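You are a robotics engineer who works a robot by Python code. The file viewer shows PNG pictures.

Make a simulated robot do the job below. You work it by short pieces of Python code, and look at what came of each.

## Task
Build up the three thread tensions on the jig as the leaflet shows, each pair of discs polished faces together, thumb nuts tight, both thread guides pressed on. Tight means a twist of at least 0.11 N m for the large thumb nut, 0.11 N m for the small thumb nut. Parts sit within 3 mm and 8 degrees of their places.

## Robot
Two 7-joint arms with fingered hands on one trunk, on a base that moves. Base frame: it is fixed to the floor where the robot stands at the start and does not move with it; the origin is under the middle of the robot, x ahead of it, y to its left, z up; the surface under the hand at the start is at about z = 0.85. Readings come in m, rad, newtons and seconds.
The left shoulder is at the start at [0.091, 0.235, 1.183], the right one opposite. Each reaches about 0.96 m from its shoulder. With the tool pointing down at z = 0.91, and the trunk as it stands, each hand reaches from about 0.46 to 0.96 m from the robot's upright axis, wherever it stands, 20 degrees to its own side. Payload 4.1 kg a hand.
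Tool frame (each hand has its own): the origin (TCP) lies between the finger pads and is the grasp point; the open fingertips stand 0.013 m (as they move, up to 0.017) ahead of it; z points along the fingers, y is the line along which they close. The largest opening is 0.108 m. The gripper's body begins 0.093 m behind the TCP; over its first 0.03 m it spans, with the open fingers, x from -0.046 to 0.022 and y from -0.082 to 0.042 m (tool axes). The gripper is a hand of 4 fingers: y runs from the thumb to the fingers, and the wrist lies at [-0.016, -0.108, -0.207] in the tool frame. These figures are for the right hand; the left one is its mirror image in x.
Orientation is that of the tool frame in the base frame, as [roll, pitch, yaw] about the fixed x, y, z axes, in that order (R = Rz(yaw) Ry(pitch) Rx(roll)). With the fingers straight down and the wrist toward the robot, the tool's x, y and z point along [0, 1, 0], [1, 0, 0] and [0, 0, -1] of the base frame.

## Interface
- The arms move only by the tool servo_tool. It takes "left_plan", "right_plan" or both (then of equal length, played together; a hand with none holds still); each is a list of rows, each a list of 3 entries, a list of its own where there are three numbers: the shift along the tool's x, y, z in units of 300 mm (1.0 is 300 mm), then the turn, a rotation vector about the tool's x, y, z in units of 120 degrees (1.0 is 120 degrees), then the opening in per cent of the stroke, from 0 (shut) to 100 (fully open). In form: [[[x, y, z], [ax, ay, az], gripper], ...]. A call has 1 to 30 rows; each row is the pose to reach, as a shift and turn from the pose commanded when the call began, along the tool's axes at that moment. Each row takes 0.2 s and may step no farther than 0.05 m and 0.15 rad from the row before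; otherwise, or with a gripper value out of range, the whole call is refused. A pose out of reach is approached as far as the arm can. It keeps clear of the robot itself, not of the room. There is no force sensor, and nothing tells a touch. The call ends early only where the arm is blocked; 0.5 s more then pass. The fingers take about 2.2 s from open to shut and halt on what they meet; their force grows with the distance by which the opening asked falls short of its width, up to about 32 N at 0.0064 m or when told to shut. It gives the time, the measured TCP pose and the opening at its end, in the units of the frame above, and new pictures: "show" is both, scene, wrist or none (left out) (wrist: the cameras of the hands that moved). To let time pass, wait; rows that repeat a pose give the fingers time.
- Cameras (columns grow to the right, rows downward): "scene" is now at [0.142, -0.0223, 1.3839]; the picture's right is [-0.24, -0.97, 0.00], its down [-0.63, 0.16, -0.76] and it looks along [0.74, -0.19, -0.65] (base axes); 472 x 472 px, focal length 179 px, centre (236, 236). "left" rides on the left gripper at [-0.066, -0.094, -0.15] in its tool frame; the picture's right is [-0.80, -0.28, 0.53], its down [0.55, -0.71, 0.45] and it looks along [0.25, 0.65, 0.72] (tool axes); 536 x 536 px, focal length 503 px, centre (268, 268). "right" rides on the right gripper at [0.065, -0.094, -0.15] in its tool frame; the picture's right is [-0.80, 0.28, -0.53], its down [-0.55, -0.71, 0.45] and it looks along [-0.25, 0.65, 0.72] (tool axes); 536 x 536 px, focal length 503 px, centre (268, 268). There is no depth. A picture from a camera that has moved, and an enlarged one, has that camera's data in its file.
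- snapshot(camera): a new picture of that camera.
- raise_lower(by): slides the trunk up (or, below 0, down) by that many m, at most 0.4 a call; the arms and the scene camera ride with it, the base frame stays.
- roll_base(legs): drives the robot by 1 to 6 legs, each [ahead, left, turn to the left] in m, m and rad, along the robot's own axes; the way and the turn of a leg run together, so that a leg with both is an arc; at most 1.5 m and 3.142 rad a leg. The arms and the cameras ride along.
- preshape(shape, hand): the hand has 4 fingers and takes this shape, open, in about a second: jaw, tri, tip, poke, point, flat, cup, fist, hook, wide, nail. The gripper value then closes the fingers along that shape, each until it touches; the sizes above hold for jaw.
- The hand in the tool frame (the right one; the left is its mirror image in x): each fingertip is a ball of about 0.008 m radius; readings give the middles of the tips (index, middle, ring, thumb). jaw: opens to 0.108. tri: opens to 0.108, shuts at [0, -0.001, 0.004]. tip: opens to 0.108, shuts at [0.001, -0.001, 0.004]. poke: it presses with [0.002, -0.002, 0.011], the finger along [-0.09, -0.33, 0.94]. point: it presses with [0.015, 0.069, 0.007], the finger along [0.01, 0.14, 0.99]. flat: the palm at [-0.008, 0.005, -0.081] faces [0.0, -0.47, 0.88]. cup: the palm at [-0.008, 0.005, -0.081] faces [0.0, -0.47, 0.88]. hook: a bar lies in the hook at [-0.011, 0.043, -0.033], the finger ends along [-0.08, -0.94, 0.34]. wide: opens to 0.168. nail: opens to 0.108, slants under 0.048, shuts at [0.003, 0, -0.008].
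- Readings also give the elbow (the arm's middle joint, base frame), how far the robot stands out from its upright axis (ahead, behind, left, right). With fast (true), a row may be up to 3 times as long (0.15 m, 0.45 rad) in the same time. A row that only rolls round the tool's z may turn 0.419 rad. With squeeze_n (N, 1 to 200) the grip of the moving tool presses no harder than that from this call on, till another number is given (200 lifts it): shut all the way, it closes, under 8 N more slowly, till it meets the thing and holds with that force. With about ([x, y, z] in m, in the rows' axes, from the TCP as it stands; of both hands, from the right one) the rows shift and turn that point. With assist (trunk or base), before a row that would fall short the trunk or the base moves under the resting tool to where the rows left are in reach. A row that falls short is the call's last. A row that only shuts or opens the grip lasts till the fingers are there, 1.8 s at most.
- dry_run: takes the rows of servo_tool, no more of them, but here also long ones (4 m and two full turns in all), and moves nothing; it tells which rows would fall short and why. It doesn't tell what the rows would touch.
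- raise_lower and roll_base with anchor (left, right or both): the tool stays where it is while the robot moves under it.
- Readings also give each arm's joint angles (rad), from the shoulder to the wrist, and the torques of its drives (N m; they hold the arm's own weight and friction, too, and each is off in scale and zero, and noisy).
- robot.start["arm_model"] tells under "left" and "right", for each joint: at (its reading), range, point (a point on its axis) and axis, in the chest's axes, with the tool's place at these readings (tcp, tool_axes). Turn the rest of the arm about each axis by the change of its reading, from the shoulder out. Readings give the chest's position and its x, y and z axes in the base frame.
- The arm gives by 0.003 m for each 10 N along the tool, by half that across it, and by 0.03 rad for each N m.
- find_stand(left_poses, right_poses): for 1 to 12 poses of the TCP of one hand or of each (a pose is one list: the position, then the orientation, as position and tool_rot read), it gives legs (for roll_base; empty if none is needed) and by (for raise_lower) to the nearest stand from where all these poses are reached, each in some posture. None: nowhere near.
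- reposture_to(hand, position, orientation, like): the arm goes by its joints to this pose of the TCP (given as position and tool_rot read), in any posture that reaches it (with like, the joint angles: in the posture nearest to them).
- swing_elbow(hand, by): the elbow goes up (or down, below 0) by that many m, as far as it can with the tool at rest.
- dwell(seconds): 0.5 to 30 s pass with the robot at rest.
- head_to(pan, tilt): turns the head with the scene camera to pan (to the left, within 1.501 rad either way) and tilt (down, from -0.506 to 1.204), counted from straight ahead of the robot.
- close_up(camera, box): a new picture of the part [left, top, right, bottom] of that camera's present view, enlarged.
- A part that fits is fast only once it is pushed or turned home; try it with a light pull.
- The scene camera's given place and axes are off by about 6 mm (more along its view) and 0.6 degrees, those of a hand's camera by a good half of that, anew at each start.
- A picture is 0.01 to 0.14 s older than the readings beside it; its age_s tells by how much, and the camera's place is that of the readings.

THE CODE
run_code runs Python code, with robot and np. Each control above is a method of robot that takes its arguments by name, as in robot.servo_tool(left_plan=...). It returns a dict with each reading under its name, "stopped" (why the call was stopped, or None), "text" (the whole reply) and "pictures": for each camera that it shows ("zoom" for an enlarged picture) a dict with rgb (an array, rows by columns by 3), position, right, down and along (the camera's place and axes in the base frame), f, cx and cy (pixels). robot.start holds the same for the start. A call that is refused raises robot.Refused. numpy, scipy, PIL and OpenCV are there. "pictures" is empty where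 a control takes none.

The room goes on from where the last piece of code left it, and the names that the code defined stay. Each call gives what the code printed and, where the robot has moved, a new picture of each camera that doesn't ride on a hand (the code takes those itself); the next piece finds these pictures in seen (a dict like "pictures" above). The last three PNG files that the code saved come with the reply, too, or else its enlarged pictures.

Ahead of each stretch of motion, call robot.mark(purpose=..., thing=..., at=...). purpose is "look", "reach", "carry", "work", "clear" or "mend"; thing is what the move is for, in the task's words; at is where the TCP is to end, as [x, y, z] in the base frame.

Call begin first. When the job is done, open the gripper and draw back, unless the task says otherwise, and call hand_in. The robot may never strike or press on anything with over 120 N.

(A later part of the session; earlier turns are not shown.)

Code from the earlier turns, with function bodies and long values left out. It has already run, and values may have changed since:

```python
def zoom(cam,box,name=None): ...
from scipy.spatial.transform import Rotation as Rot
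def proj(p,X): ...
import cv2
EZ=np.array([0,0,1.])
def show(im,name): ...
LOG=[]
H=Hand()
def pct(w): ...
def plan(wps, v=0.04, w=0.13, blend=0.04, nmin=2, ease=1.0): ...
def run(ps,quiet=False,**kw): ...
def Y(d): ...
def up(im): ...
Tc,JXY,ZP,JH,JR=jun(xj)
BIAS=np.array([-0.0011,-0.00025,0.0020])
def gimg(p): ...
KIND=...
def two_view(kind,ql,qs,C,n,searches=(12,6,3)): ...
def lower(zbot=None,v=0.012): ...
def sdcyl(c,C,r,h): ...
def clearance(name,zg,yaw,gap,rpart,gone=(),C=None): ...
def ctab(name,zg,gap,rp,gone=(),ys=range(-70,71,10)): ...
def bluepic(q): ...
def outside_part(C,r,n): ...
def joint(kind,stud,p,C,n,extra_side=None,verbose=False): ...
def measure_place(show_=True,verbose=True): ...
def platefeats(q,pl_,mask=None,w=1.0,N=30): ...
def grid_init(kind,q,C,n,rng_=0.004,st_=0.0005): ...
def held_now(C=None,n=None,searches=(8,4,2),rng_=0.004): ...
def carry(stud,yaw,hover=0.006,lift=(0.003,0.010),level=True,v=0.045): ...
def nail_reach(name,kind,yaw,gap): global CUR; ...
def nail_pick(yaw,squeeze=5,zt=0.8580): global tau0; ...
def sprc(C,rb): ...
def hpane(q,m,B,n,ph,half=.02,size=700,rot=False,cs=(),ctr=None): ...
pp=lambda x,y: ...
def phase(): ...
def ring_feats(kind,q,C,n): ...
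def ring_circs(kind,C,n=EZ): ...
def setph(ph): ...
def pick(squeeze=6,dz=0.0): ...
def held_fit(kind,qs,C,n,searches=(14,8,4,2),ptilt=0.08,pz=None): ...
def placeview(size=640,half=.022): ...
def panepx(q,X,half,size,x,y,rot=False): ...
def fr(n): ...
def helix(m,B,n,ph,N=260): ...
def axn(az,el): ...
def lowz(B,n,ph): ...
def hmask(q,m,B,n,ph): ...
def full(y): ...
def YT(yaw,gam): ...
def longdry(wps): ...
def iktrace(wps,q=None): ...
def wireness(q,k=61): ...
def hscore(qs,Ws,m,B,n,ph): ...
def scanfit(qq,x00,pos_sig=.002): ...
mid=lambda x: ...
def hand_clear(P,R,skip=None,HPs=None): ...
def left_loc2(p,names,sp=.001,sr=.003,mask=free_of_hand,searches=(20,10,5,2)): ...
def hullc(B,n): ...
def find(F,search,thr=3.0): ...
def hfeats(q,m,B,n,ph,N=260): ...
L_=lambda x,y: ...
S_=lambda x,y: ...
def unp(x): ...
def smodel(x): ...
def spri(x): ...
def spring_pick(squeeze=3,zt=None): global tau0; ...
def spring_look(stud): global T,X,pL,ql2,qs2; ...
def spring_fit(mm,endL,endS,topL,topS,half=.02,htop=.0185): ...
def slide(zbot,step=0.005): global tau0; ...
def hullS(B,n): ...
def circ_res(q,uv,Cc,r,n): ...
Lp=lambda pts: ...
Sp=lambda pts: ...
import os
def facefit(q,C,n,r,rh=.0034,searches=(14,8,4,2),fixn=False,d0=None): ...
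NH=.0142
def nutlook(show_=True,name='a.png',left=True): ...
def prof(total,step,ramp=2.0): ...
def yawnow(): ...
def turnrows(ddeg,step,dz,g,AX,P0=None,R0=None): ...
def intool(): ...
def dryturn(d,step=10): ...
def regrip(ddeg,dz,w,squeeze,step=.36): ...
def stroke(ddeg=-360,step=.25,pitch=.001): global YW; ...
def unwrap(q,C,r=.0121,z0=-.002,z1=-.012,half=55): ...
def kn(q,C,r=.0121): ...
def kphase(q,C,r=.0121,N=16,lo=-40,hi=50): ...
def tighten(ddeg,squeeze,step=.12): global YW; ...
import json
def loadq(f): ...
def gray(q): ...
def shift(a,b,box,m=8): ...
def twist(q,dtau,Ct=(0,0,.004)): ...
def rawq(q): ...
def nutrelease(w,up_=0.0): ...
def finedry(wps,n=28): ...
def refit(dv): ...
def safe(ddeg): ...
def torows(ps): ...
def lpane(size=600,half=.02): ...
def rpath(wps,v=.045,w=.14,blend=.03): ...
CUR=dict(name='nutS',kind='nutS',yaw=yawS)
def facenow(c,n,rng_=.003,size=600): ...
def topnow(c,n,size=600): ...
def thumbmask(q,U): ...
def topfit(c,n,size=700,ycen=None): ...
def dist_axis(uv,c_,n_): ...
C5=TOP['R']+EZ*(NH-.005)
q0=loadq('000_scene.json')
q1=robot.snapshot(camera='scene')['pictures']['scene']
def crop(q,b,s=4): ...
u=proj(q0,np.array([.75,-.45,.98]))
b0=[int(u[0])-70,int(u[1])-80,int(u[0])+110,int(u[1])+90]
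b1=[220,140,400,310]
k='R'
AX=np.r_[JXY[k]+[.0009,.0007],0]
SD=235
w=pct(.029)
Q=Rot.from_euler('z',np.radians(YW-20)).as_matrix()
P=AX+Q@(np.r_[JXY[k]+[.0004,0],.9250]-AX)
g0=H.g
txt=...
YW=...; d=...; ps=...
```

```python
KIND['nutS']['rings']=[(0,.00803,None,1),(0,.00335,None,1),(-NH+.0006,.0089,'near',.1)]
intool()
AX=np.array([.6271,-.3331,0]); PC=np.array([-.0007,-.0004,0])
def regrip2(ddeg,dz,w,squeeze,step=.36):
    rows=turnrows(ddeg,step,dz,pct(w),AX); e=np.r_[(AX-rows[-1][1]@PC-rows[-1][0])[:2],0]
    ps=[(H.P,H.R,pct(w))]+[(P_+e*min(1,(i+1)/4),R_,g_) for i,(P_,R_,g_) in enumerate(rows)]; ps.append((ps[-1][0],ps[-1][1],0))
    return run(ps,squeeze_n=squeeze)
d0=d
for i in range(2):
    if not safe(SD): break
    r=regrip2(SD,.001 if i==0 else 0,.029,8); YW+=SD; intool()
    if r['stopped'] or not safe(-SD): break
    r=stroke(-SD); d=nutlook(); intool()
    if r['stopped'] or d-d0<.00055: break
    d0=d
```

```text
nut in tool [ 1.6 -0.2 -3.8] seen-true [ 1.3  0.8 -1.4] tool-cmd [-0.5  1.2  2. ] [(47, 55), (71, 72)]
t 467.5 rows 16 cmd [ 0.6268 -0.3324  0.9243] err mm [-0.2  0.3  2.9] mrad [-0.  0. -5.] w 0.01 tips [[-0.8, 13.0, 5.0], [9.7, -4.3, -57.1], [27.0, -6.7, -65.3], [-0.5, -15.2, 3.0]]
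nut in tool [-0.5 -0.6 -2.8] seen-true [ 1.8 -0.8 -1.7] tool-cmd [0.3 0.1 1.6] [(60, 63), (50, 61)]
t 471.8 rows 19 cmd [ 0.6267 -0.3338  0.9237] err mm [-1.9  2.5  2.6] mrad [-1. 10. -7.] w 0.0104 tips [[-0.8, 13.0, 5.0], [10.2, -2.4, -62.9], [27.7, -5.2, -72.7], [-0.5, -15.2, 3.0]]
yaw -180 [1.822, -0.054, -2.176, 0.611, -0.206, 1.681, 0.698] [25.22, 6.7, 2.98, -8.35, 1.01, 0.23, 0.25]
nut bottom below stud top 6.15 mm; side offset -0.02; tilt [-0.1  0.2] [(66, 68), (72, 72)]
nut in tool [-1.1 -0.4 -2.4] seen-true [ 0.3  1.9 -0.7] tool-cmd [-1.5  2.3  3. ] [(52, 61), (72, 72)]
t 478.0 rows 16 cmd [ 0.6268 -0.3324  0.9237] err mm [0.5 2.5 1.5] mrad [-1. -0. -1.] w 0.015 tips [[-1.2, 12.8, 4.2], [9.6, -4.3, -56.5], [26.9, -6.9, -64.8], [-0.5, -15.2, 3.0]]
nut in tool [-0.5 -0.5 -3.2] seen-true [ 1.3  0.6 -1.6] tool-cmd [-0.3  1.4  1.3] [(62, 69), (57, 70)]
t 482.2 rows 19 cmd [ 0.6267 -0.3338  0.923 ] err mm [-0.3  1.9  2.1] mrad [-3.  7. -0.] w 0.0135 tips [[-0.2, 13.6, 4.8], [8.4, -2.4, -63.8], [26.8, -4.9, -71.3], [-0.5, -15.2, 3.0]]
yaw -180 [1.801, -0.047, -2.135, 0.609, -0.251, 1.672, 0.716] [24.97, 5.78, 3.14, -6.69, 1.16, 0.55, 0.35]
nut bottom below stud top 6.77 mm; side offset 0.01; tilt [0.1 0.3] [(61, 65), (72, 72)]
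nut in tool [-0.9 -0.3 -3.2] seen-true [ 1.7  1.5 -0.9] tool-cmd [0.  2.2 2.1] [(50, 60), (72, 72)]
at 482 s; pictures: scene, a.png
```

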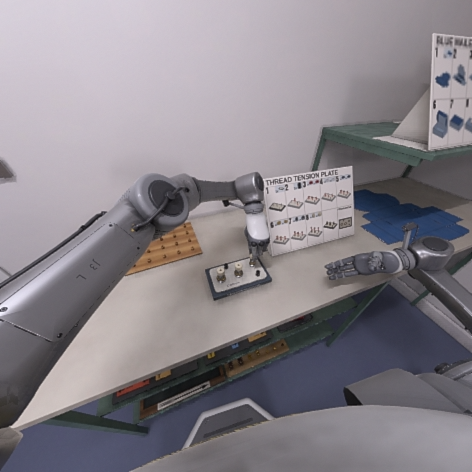

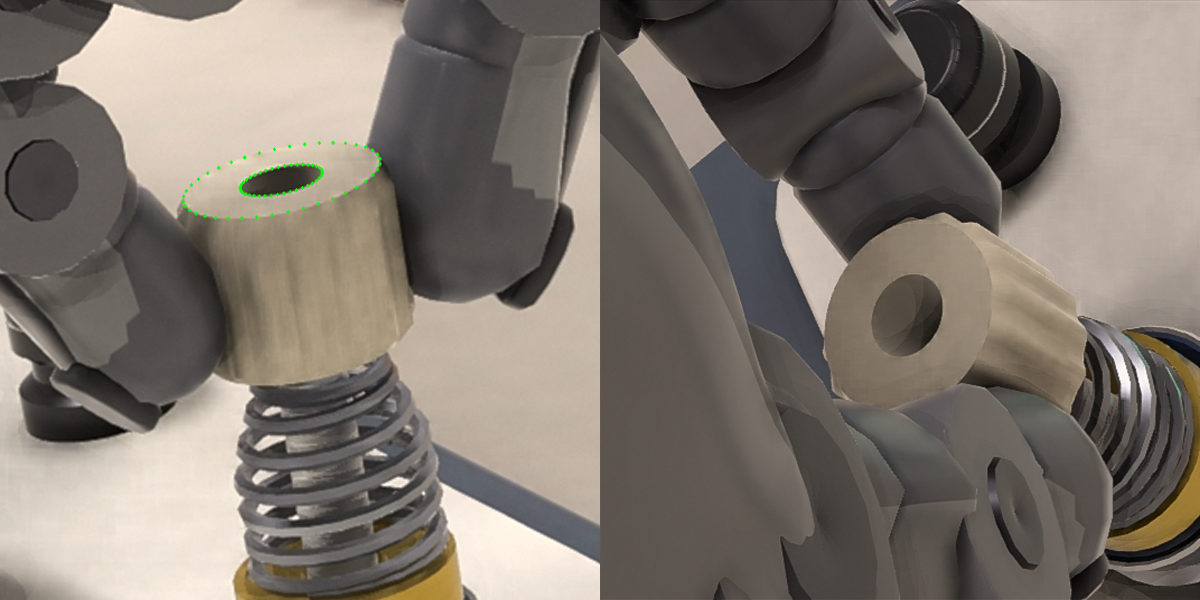

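```python
d0=d; FREE=[]
for i in range(3):
    if not safe(SD): break
    r=regrip2(SD,0,.029,8); YW+=SD
    if r['stopped'] or not safe(-SD): break
    r=stroke(-SD); d=nutlook(); intool(); FREE.append(r['left_joint torques'])
    if r['stopped'] or d-d0<.00055: break
    d0=d
```

```text
t 488.8 rows 16 cmd [ 0.6268 -0.3324  0.923 ] err mm [-0.9  0.6  1.7] mrad [-0.  4. -2.] w 0.0166 tips [[-1.7, 15.0, 3.6], [8.5, -3.9, -56.6], [27.4, -5.9, -65.3], [-0.4, -14.1, 3.1]]
t 493.1 rows 19 cmd [ 0.6267 -0.3338  0.9224] err mm [-0.9  1.5  0.9] mrad [-5.  4.  3.] w 0.0143 tips [[-0.7, 13.9, 3.4], [8.8, -2.9, -63.1], [26.8, -3.5, -71.2], [-0.4, -14.1, 3.1]]
yaw -180 [1.81, -0.049, -2.152, 0.611, -0.234, 1.67, 0.712] [24.51, 5.07, 3.22, -6.22, 1.21, 0.52, 0.26]
nut bottom below stud top 7.35 mm; side offset 0.07; tilt [0.  0.3] [(66, 70), (72, 72)]
nut in tool [-1.   0.2 -3.5] seen-true [ 0.8  1.4 -1.5] tool-cmd [-0.5  1.9  1.3] [(51, 59), (72, 72)]
t 499.2 rows 16 cmd [ 0.6268 -0.3324  0.9224] err mm [-0.5  0.3  2.6] mrad [-2.  1.  0.] w 0.0111 tips [[-1.4, 14.4, 5.5], [9.4, -4.1, -52.7], [27.5, -6.7, -62.0], [-0.3, -15.8, 3.3]]
t 503.4 rows 19 cmd [ 0.6267 -0.3338  0.9217] err mm [-0.8  1.8  2.8] mrad [-2.  9. -5.] w 0.0097 tips [[-0.7, 13.0, 5.0], [8.6, -1.6, -63.8], [27.5, -5.0, -69.9], [-0.5, -15.3, 2.3]]
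yaw -180 [1.799, -0.047, -2.121, 0.6, -0.267, 1.688, 0.716] [24.08, 6.72, 2.42, -6.93, 0.7, 0.37, 0.35]
nut bottom below stud top 7.98 mm; side offset 0.05; tilt [0.1 0.5] [(58, 68), (72, 72)]
nut in tool [-0.3 -0.5 -2.9] seen-true [ 1.5  1.1 -1. ] tool-cmd [-0.5  2.4  2.4] [(51, 58), (72, 72)]
t 509.9 rows 16 cmd [ 0.6268 -0.3324  0.9217] err mm [-0.8  0.3  2.4] mrad [ 1.  3. -1.] w 0.0138 tips [[-0.7, 13.0, 5.0], [9.5, -4.6, -57.4], [27.0, -8.7, -65.2], [-0.5, -15.3, 2.3]]
t 514.2 rows 19 cmd [ 0.6267 -0.3338  0.9211] err mm [-0.4  2.3  1.2] mrad [ 4.  7. -1.] w 0.0137 tips [[-0.7, 13.0, 5.0], [8.0, -3.1, -63.1], [26.8, -5.1, -71.3], [-0.4, -15.1, 2.5]]
yaw -180 [1.815, -0.054, -2.169, 0.604, -0.216, 1.682, 0.703] [24.52, 7.07, 2.2, -7.72, 0.78, 0.3, 0.3]
nut bottom below stud top 8.62 mm; side offset 0.03; tilt [0.1 0.4] [(57, 66), (72, 72)]
nut in tool [-0.5 -0.2 -3.7] seen-true [ 1.7  1.3 -1.4] tool-cmd [0.  2.3 1.2] [(62, 71), (72, 72)]
at 514 s; pictures: scene, a.png
```

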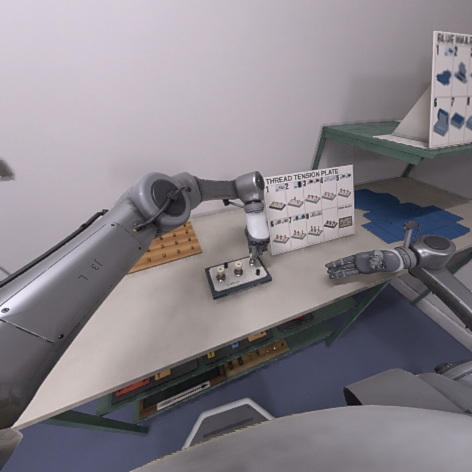

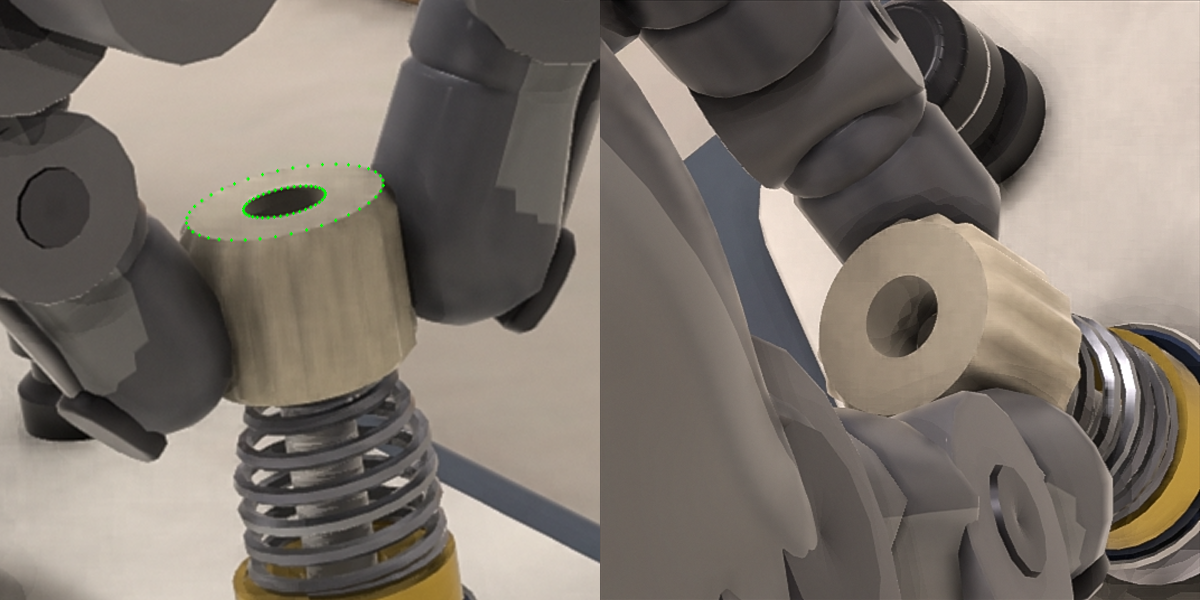

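```python
FREE=[l[8] for l in LOG if abs(l[7][5]-1.68)<.03 and abs(l[7][3]-.61)<.03 and l[0]>470]; print(np.mean(FREE,0).round(2),np.std(FREE,0).round(2),len(FREE))
r=regrip2(205,0,.029,8); YW+=205; intool(); ia=lpane(half=.016); print(nutlook(False))
r=stroke(-165); Ct=intool(); ib=lpane(half=.016); C_=CUR['C'].copy(); d=nutlook(False); 
show(np.hstack([ia,ib,cv2.resize(CUR['img'][:,:600],(480,600))]),'a.png')
```

```text
[24.66  6.27  2.79 -7.18  0.97  0.39  0.3 ] [0.4  0.74 0.41 0.76 0.2  0.12 0.04] 5
t 520.0 rows 14 cmd [ 0.6272 -0.3323  0.9211] err mm [-0.6  1.8  1.7] mrad [-3.  2. -1.] w 0.0116 tips [[-0.7, 13.0, 5.0], [9.4, -2.4, -56.2], [26.9, -7.1, -65.2], [0.1, -16.1, 3.2]]
nut in tool [-0.3 -0.7 -2.8] seen-true [ 1.8  1.5 -1.5] tool-cmd [0.4 2.  2. ] [(65, 71), (51, 67)]
nut bottom below stud top 8.53 mm; side offset 0.12; tilt [-0.2  0.4] [(55, 60), (61, 72)]
0.008532344286020909
t 523.3 rows 14 cmd [ 0.6272 -0.3339  0.9206] err mm [-1.   2.1  1.6] mrad [-3.  1.  1.] w 0.0114 tips [[-0.7, 13.0, 5.0], [8.8, -2.1, -63.4], [28.4, -5.2, -71.7], [0.4, -15.5, 3.4]]
yaw -140 [1.906, 0.188, -2.196, 1.122, 0.028, 1.061, 1.159] [24.74, 7.9, 4.04, -6.84, 0.62, 0.03, 0.17]
nut in tool [-1.2 -1.1 -3.3] seen-true [ 1.2  1.9 -2.1] tool-cmd [-0.8  1.9  1. ] [(58, 66), (72, 72)]
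nut bottom below stud top 9.04 mm; side offset 0.04; tilt [-0.2  0.2] [(44, 48), (56, 60)]
at 523 s; pictures: scene, a.png
```

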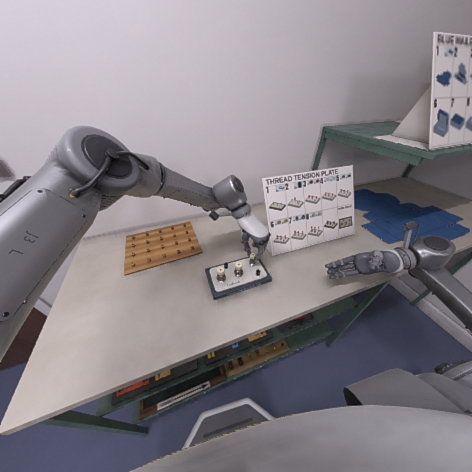

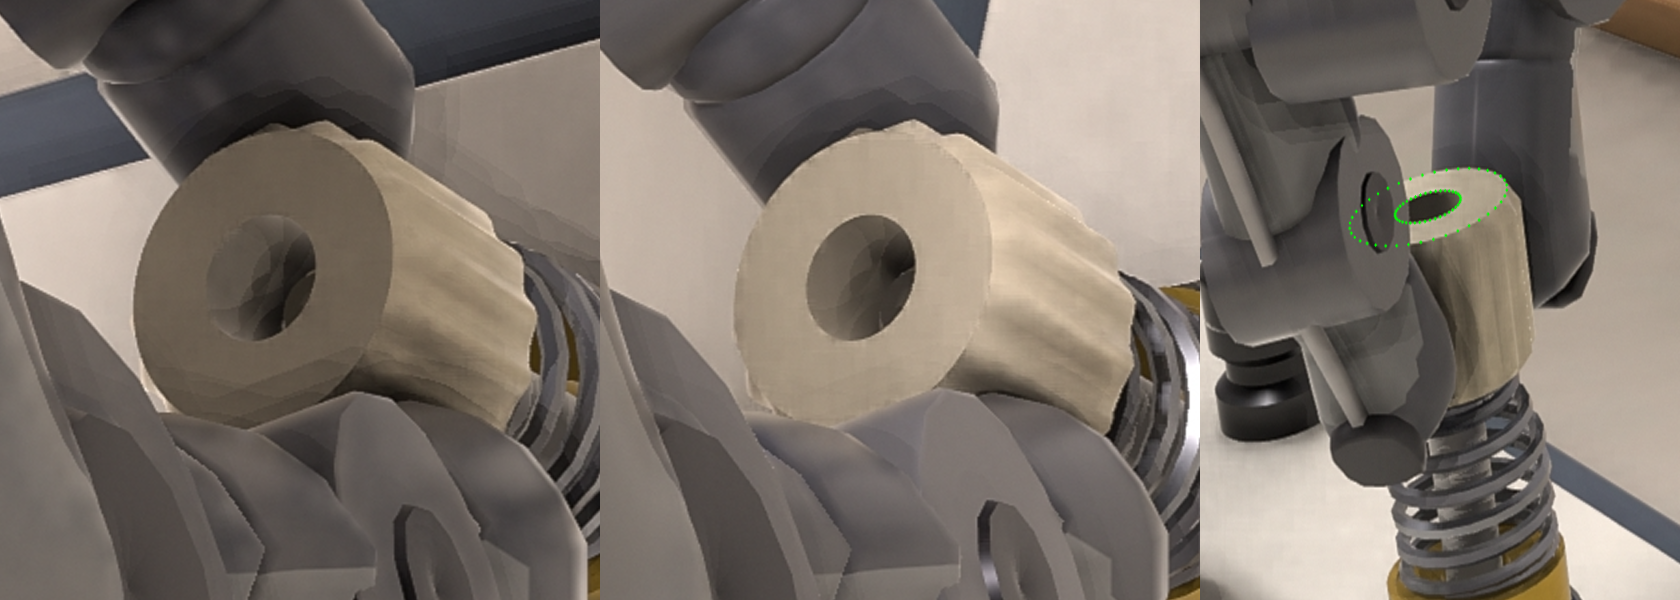

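```python
sh=H.R@np.array([-.0009,0,0]); AXs=AX.copy(); AX=AX+np.r_[sh[:2],0]
P=H.P+sh; ps=[(P,H.R,0),(P,H.R,0)]+turnrows(-29,.1,0,0,AX,P0=P)
r=run(ps,squeeze_n=32); YW-=29; print(r['left_joint torques']); Ct=intool(); ic=lpane(half=.016); d=nutlook(False)
show(np.hstack([ib,ic,cv2.resize(CUR['img'][:,:600],(480,600))]),'a.png')
```

```text
t 525.8 rows 10 cmd [ 0.6263 -0.3332  0.9206] err mm [0.2 1.7 1.4] mrad [-3.  7.  7.] w 0.0077 tips [[-0.7, 13.0, 5.0], [9.8, -2.1, -63.1], [26.9, -5.5, -71.2], [0.4, -12.7, 2.6]]
[24.96, 5.39, 3.68, -5.24, 1.06, 0.93, 0.35]
nut in tool [-1.2  0.1 -3.4] seen-true [ 0.7  1.2 -1.2] tool-cmd [-0.   1.   1.8] [(47, 51), (71, 72)]
nut bottom below stud top 9.05 mm; side offset 0.05; tilt [-0.1  0.3] [(64, 67), (72, 72)]
at 526 s; pictures: scene, a.png
```

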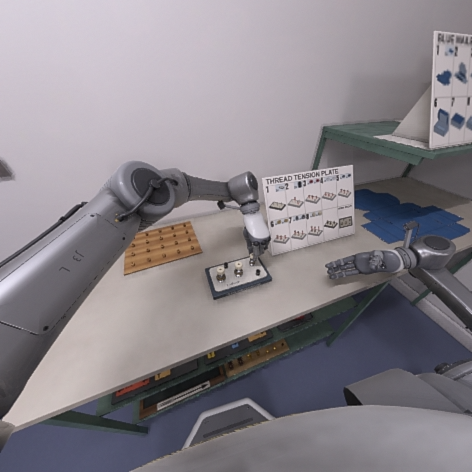

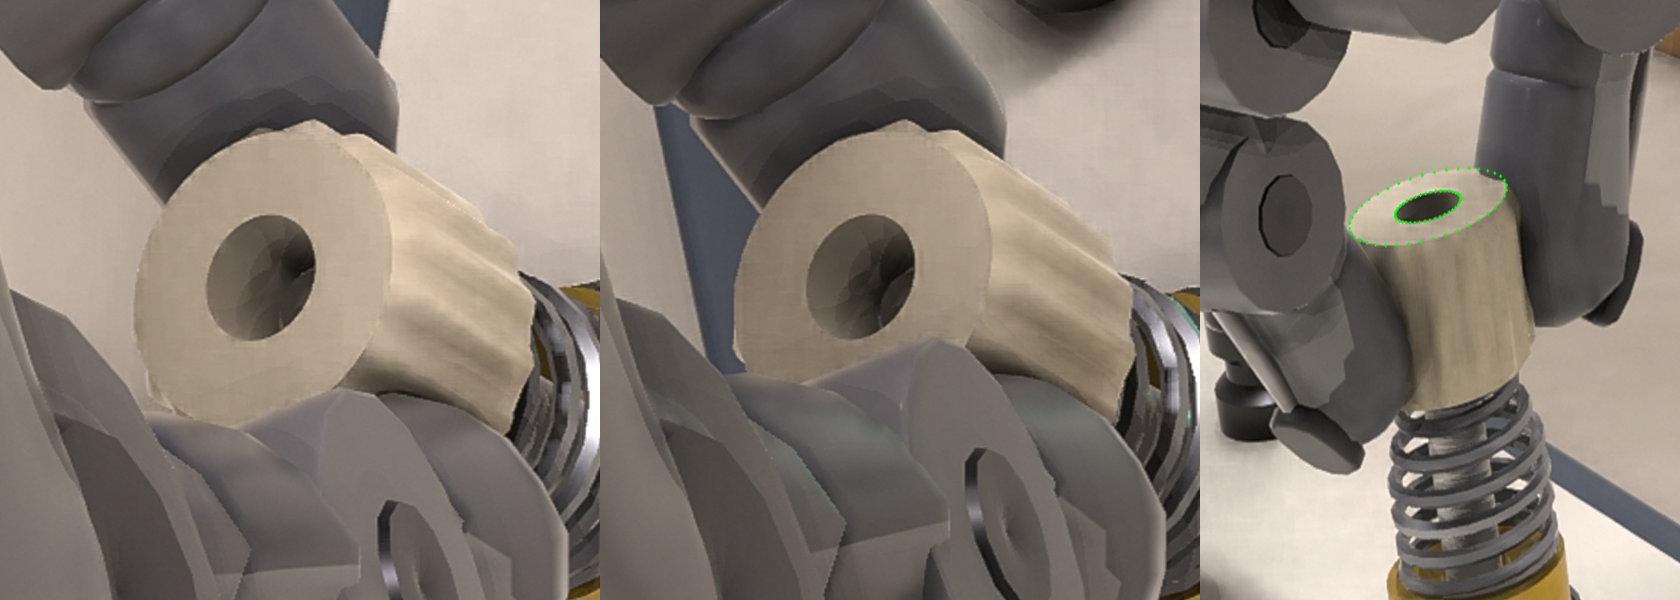

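```python
def nudge(ddeg,dx):
    global YW,AX
    sh=H.R@np.array([dx,0,0]); ps=turnrows(ddeg,.1,0,0,AX); ps=[(P_+sh*(i+1)/len(ps),R_,g_) for i,(P_,R_,g_) in enumerate(ps)]
    r=run(ps); YW+=ddeg; AX=AX+np.r_[sh[:2],0]; print('yaw',YW,r['left_joint angles'],r['left_joint torques']); return r
r=nudge(-11,-.0006); twist(r['left_joint angles'],np.array(r['left_joint torques'])-np.mean(FREE,0)); Ct=intool(); id_=lpane(half=.016); d=nutlook(False)
show(np.hstack([ic,id_,cv2.resize(CUR['img'][:,:600],(480,600))]),'a.png')
```

```text
t 527.9 rows 4 cmd [ 0.626  -0.3325  0.9206] err mm [0.5 1.1 1.3] mrad [-2.  4.  7.] w 0.0077 tips [[-0.7, 13.0, 5.0], [9.8, -2.1, -63.1], [26.9, -5.5, -71.2], [0.4, -12.7, 2.6]]
yaw -180 [1.782, -0.042, -2.07, 0.6, -0.321, 1.681, 0.742] [24.07, 5.9, 3.51, -3.74, 0.89, 1.23, 0.29]
F tool [ 2.2 -3.9 -0.4] Mz 0.19 +- 0.10 res [ 0.4  1.6  1.5  3.  -0.3 -0.7  0. ]
nut in tool [-1.4 -0.  -3.9] seen-true [ 1.7  1.7 -1.2] tool-cmd [1.  0.6 1.2] [(46, 49), (72, 72)]
nut bottom below stud top 9.07 mm; side offset 0.07; tilt [-0.2  0.3] [(59, 63), (72, 72)]
at 528 s; pictures: scene, a.png
```

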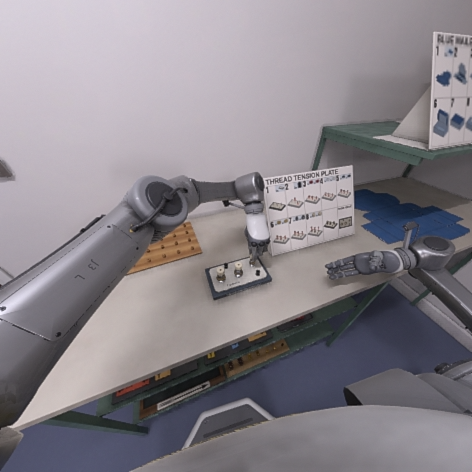

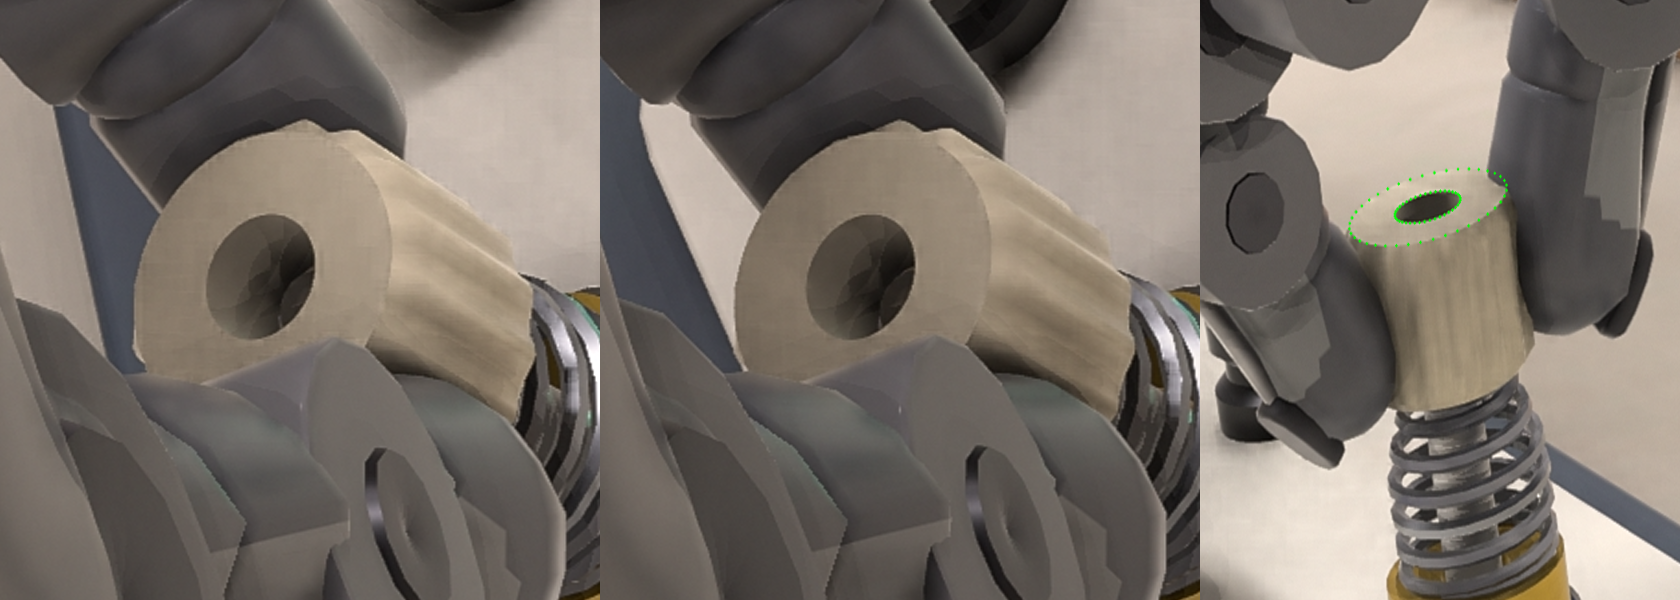

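```python
print(dryturn(-24,4))
r=nudge(-11,-.0004); Ct=intool(); ie=lpane(half=.016); d=nutlook(False)
show(np.hstack([id_,ie,cv2.resize(CUR['img'][:,:600],(480,600))]),'a.png')
```

```text
every row is in reach

t 529.2 rows 4 cmd [ 0.6259 -0.332   0.9206] err mm [0.5 0.6 1.5] mrad [-0. -3.  5.] w 0.0078 tips [[-0.7, 13.0, 5.0], [9.8, -2.1, -63.1], [26.9, -5.5, -71.2], [0.4, -12.7, 2.6]]
yaw -191 [1.784, -0.113, -2.11, 0.485, -0.365, 1.803, 0.565] [24.13, 6.54, 2.1, -5.92, 0.79, 1.62, 0.32]
nut in tool [-1.2  0.1 -3.4] seen-true [ 1.2  1.6 -1.7] tool-cmd [0.4 0.2 1.2] [(49, 52), (71, 72)]
nut bottom below stud top 9.06 mm; side offset 0.07; tilt [-0.1  0.4] [(64, 65), (72, 72)]
at 529 s; pictures: scene, a.png
```

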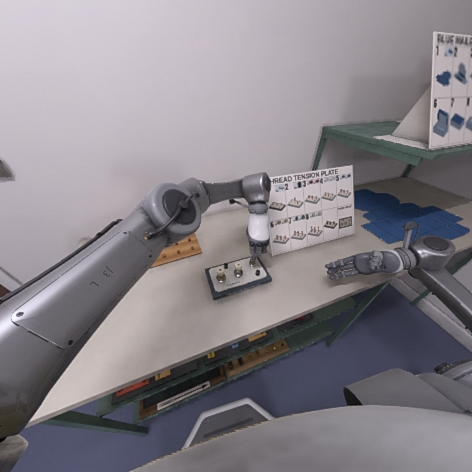

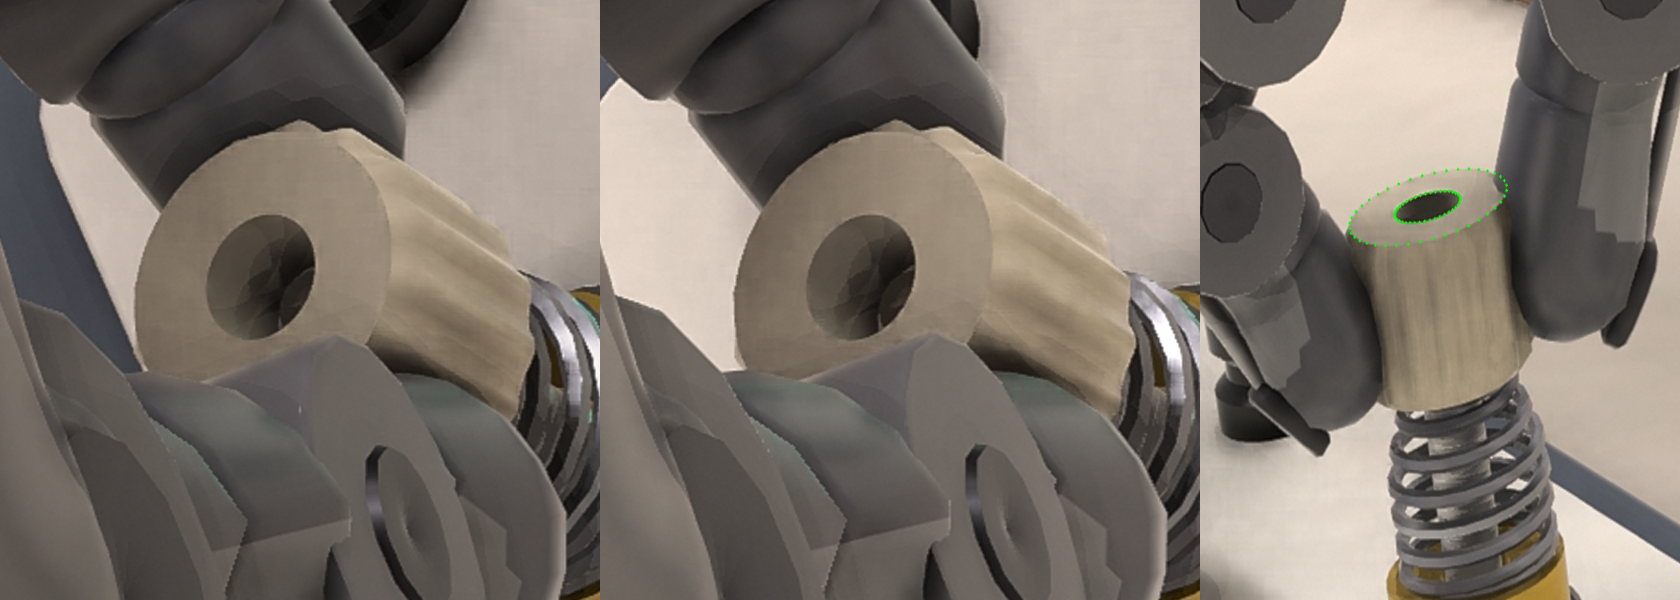

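```python
r=nudge(-11,0); Ct=intool(); if_=lpane(half=.016); d=nutlook(False); tq=np.array(r['left_joint torques']); qj=np.array(r['left_joint angles'])
show(np.hstack([ie,if_,cv2.resize(CUR['img'][:,:600],(480,600))]),'a.png')
```

```text
t 530.5 rows 4 cmd [ 0.6258 -0.3319  0.9206] err mm [0.4 0.4 1.3] mrad [-3.  6.  9.] w 0.0084 tips [[-0.7, 13.0, 5.0], [9.8, -2.1, -63.1], [26.9, -5.5, -71.2], [0.4, -12.7, 2.6]]
yaw -202 [1.78, -0.183, -2.159, 0.372, -0.408, 1.909, 0.375] [22.26, 5.39, 1.08, -5.1, 0.7, 1.69, 0.24]
nut in tool [-1.3 -0.  -3.8] seen-true [ 1.3  1.8 -1.1] tool-cmd [0.3 0.2 1.4] [(51, 57), (63, 68)]
nut bottom below stud top 9.02 mm; side offset 0.09; tilt [-0.1  0.3] [(62, 68), (72, 72)]
at 530 s; pictures: scene, a.png
```

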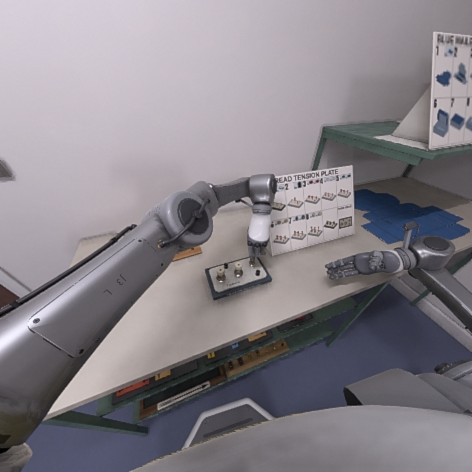

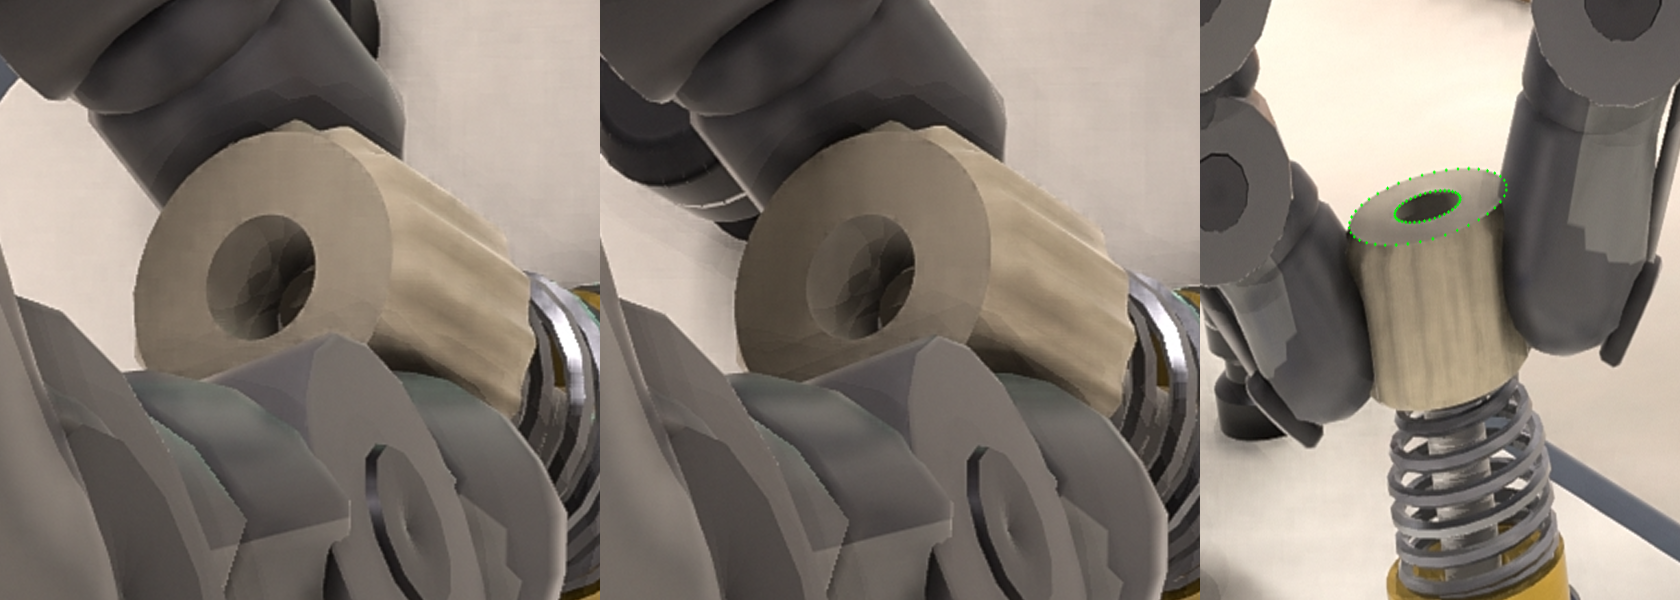

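```python
def yawpic():
    p=robot.snapshot(camera='left')['pictures']['left']; return p
pa=yawpic(); za=[zoom('left',b) for b in ([300,250,480,430],[356,0,536,180])]
r=run([(H.P,H.R,pct(.029))]); t1=np.array(r['left_joint torques']); print(tq,t1,(tq-t1).round(2)); twist(qj,tq-t1)
Ct=intool(); ig=lpane(half=.016); d=nutlook(False)
show(np.hstack([if_,ig,cv2.resize(CUR['img'][:,:600],(480,600))]),'a.png')
```

```text
t 532.9 rows 1 cmd [ 0.6258 -0.3319  0.9206] err mm [-2.   0.7  2.1] mrad [-2.  1.  4.] w 0.0302 tips [[-0.4, 21.5, 4.1], [8.7, -4.3, -51.0], [27.4, -8.1, -60.1], [1.0, -23.1, 3.3]]
[22.26  5.39  1.08 -5.1   0.7   1.69  0.24] [23.36  6.93  1.58 -6.03  0.65  0.88  0.38] [-1.1  -1.54 -0.5   0.93  0.05  0.81 -0.14]
F tool [ 0.4 -4.  -0.7] Mz 0.25 +- 0.10 res [-0.2 -0.3 -0.8 -0.7  0.2  0.2 -0.1]
nut in tool [-0.8 -1.8 -2.7] seen-true [ 1.1  1.3 -1.3] tool-cmd [-1.4  0.9  2.4] [(66, 68), (62, 66)]
nut bottom below stud top 8.97 mm; side offset 0.09; tilt [-0.   0.4] [(64, 68), (72, 72)]
at 533 s; pictures: scene, a.png
```

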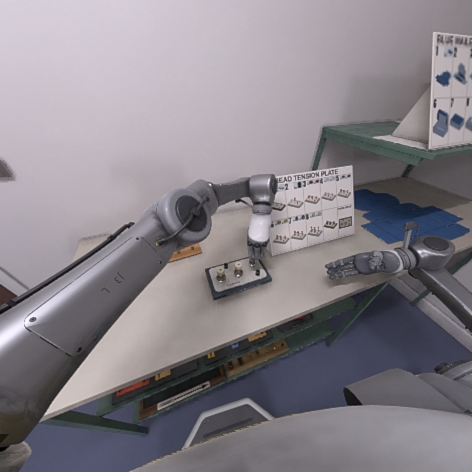

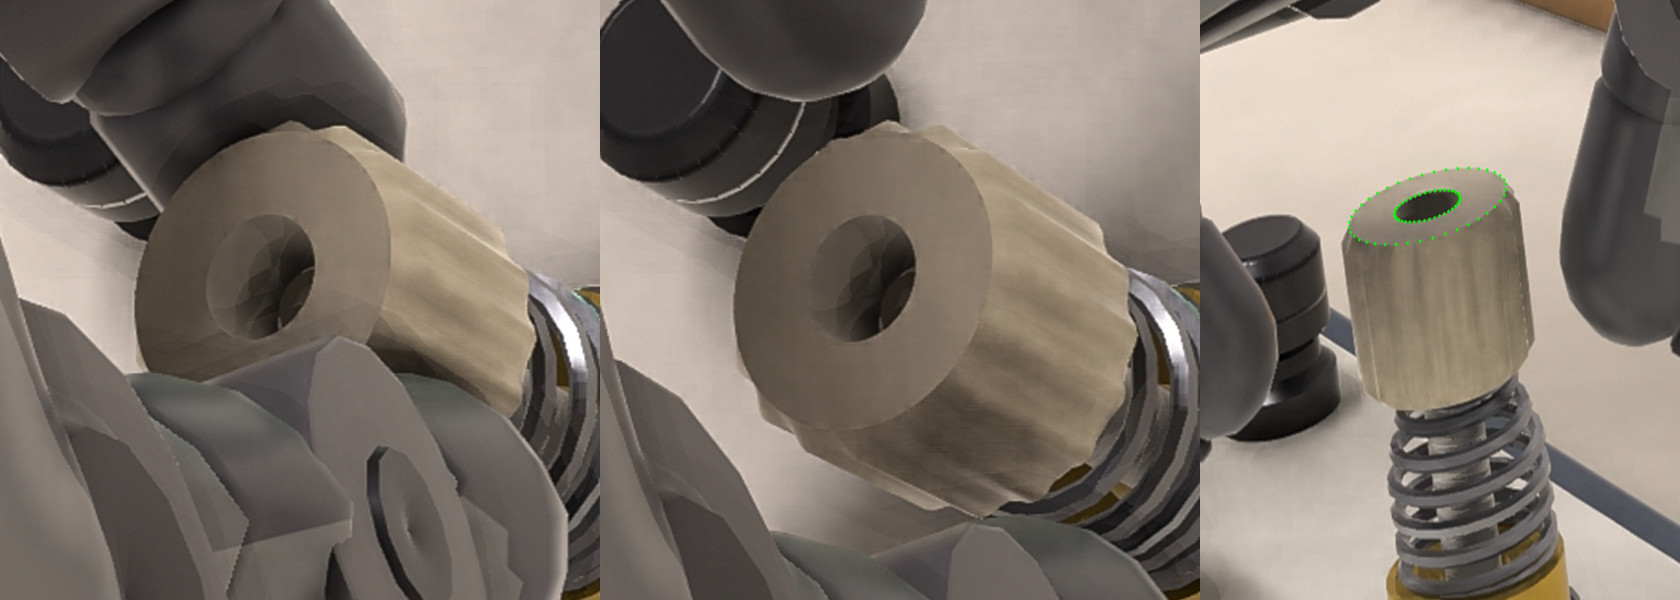

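```python
fs=sorted([f for f in os.listdir('pics') if f.endswith('zoom.json')],key=lambda f:int(f.split('_')[0]))
SQ=[]
for f in fs:
    if int(f.split('_')[0])<780: continue
    j=json.load(open('pics/'+f))
    if j['position'][1]<-0.45 and j['f']>2500: SQ.append((f,j))
print([(f[:-10],round(j['f']),round(j['cx']),round(j['cy'])) for f,j in SQ])
QR=[loadq(f) for f,_ in SQ[-10:]]
show(np.vstack([np.hstack([cv2.resize(up(q_['rgb']),(336,336)) for q_ in QR[i:i+5]]) for i in (0,5)]),'a.png')
```

```text
[('783', 2998, 1130, 442), ('789', 2998, 1115, 442), ('795', 2998, 1120, 441), ('806', 2998, 1118, 442), ('815', 2998, 1116, 443), ('823', 2998, 1110, 444), ('832', 2998, 1104, 446), ('840', 2998, 1099, 447), ('848', 2998, 1099, 447), ('853', 2998, 1096, 447), ('861', 2998, 1097, 447), ('869', 2998, 1097, 447), ('880', 2998, 1098, 447), ('887', 2998, 1096, 448), ('897', 2998, 1096, 447), ('905', 2998, 1096, 447), ('940', 2998, 1175, 554), ('945', 2998, 1045, 580), ('959', 2998, 1045, 580), ('971', 2998, 1039, 581), ('983', 2998, 1032, 583), ('993', 2998, 1025, 584), ('1001', 2998, 1025, 584), ('1007', 2998, 1019, 585), ('1021', 2998, 1021, 585), ('1024', 2998, 1021, 585), ('1031', 2998, 1021, 585), ('1033', 2998, 1020, 586), ('1043', 2998, 1019, 585), ('1049', 2998, 1019, 585), ('1103', 2998, 1062, 899), ('1110', 2998, 1014, 906), ('1122', 2998, 1008, 907), ('1131', 2998, 1004, 908), ('1146', 2998, 1000, 908), ('1158', 2998, 996, 909), ('1169', 2998, 992, 910), ('1179', 2998, 988, 910), ('1189', 2998, 983, 911), ('1201', 2998, 984, 911), ('1210', 2998, 981, 911), ('1220', 2998, 981, 911), ('1230', 2998, 981, 911), ('1241', 2998, 980, 911), ('1251', 2998, 981, 911), ('1264', 2998, 981, 911)]
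at 533 s; pictures: a.png
```

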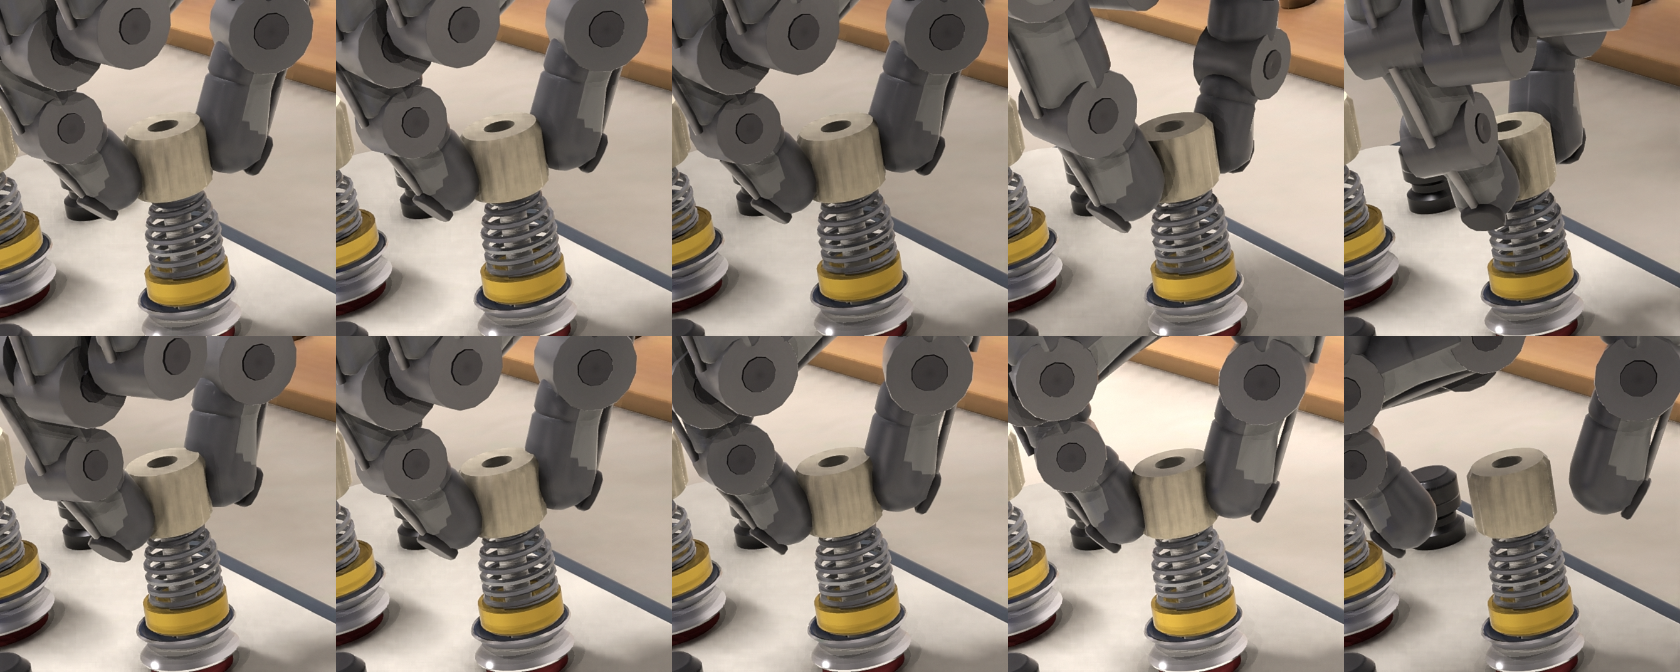

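```python
G=[gray(q_) for q_ in QR]; ref=G[2]; sc=QR[0]['f']/((CUR['C']-QR[0]['position'])@QR[0]['along'])/1000; print('px/mm',sc)
names=['7.35','7.98','8.62','regrip','-140','-169','-180','-191','-202','released']
for nm,g_ in zip(names,G):
    h=shift(ref,g_,(248,186,292,214),12); sp=shift(ref,g_,(238,335,352,420),12); ye=shift(ref,g_,(225,440,380,500),12); m=shift(ref,g_,(14,380,95,500),12)
    print('%9s'%nm,'hole-M',((h[0]-m[0])/sc).round(2),h[1],'spring-M',((sp[0]-m[0])/sc).round(2),sp[1],'yellow-M',((ye[0]-m[0])/sc).round(2),'hole-yellow',((h[0]-ye[0])/sc).round(2),m[1])
ims=[cv2.resize(up(q_['rgb'])[170:430,180:400],None,fx=2.5,fy=2.5,interpolation=cv2.INTER_CUBIC) for q_ in (QR[2],QR[6],QR[9])]
show(np.hstack(ims),'a.png')
```

```text
px/mm 7.237232196867965
     7.35 hole-M [-0.12 -1.28] 1.0 spring-M [ 0.02 -0.06] 0.98 yellow-M [ 0.03 -0.05] hole-yellow [-0.15 -1.23] 1.0
     7.98 hole-M [-0.18 -0.58] 1.0 spring-M [-0.07  0.01] 0.97 yellow-M [-0.08  0.03] hole-yellow [-0.11 -0.61] 1.0
     8.62 hole-M [ 0. -0.] 1.0 spring-M [ 0. -0.] 1.0 yellow-M [0. 0.] hole-yellow [ 0. -0.] 1.0
   regrip hole-M [-0.16 -0.  ] 0.99 spring-M [-0.06  0.01] 0.96 yellow-M [-0.06  0.01] hole-yellow [-0.1  -0.01] 0.99
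     -140 hole-M [0.09 0.34] 0.99 spring-M [0.06 0.18] 0.82 yellow-M [0.03 0.06] hole-yellow [0.06 0.28] 1.0
     -169 hole-M [-0.01  0.43] 0.99 spring-M [-0.08  0.25] 0.97 yellow-M [-0.1   0.13] hole-yellow [0.1 0.3] 1.0
     -180 hole-M [-0.12  0.43] 1.0 spring-M [-0.    0.19] 0.96 yellow-M [-0.05  0.09] hole-yellow [-0.06  0.34] 1.0
     -191 hole-M [-0.05  0.4 ] 1.0 spring-M [0.01 0.17] 0.96 yellow-M [-0.05  0.04] hole-yellow [0.   0.36] 1.0
     -202 hole-M [0.11 0.45] 0.99 spring-M [-0.01  0.24] 0.96 yellow-M [-0.06  0.12] hole-yellow [0.17 0.33] 1.0
 released hole-M [0.1  0.29] 0.99 spring-M [0.02 0.13] 0.96 yellow-M [0.02 0.05] hole-yellow [0.08 0.24] 1.0
at 533 s; pictures: a.png
```

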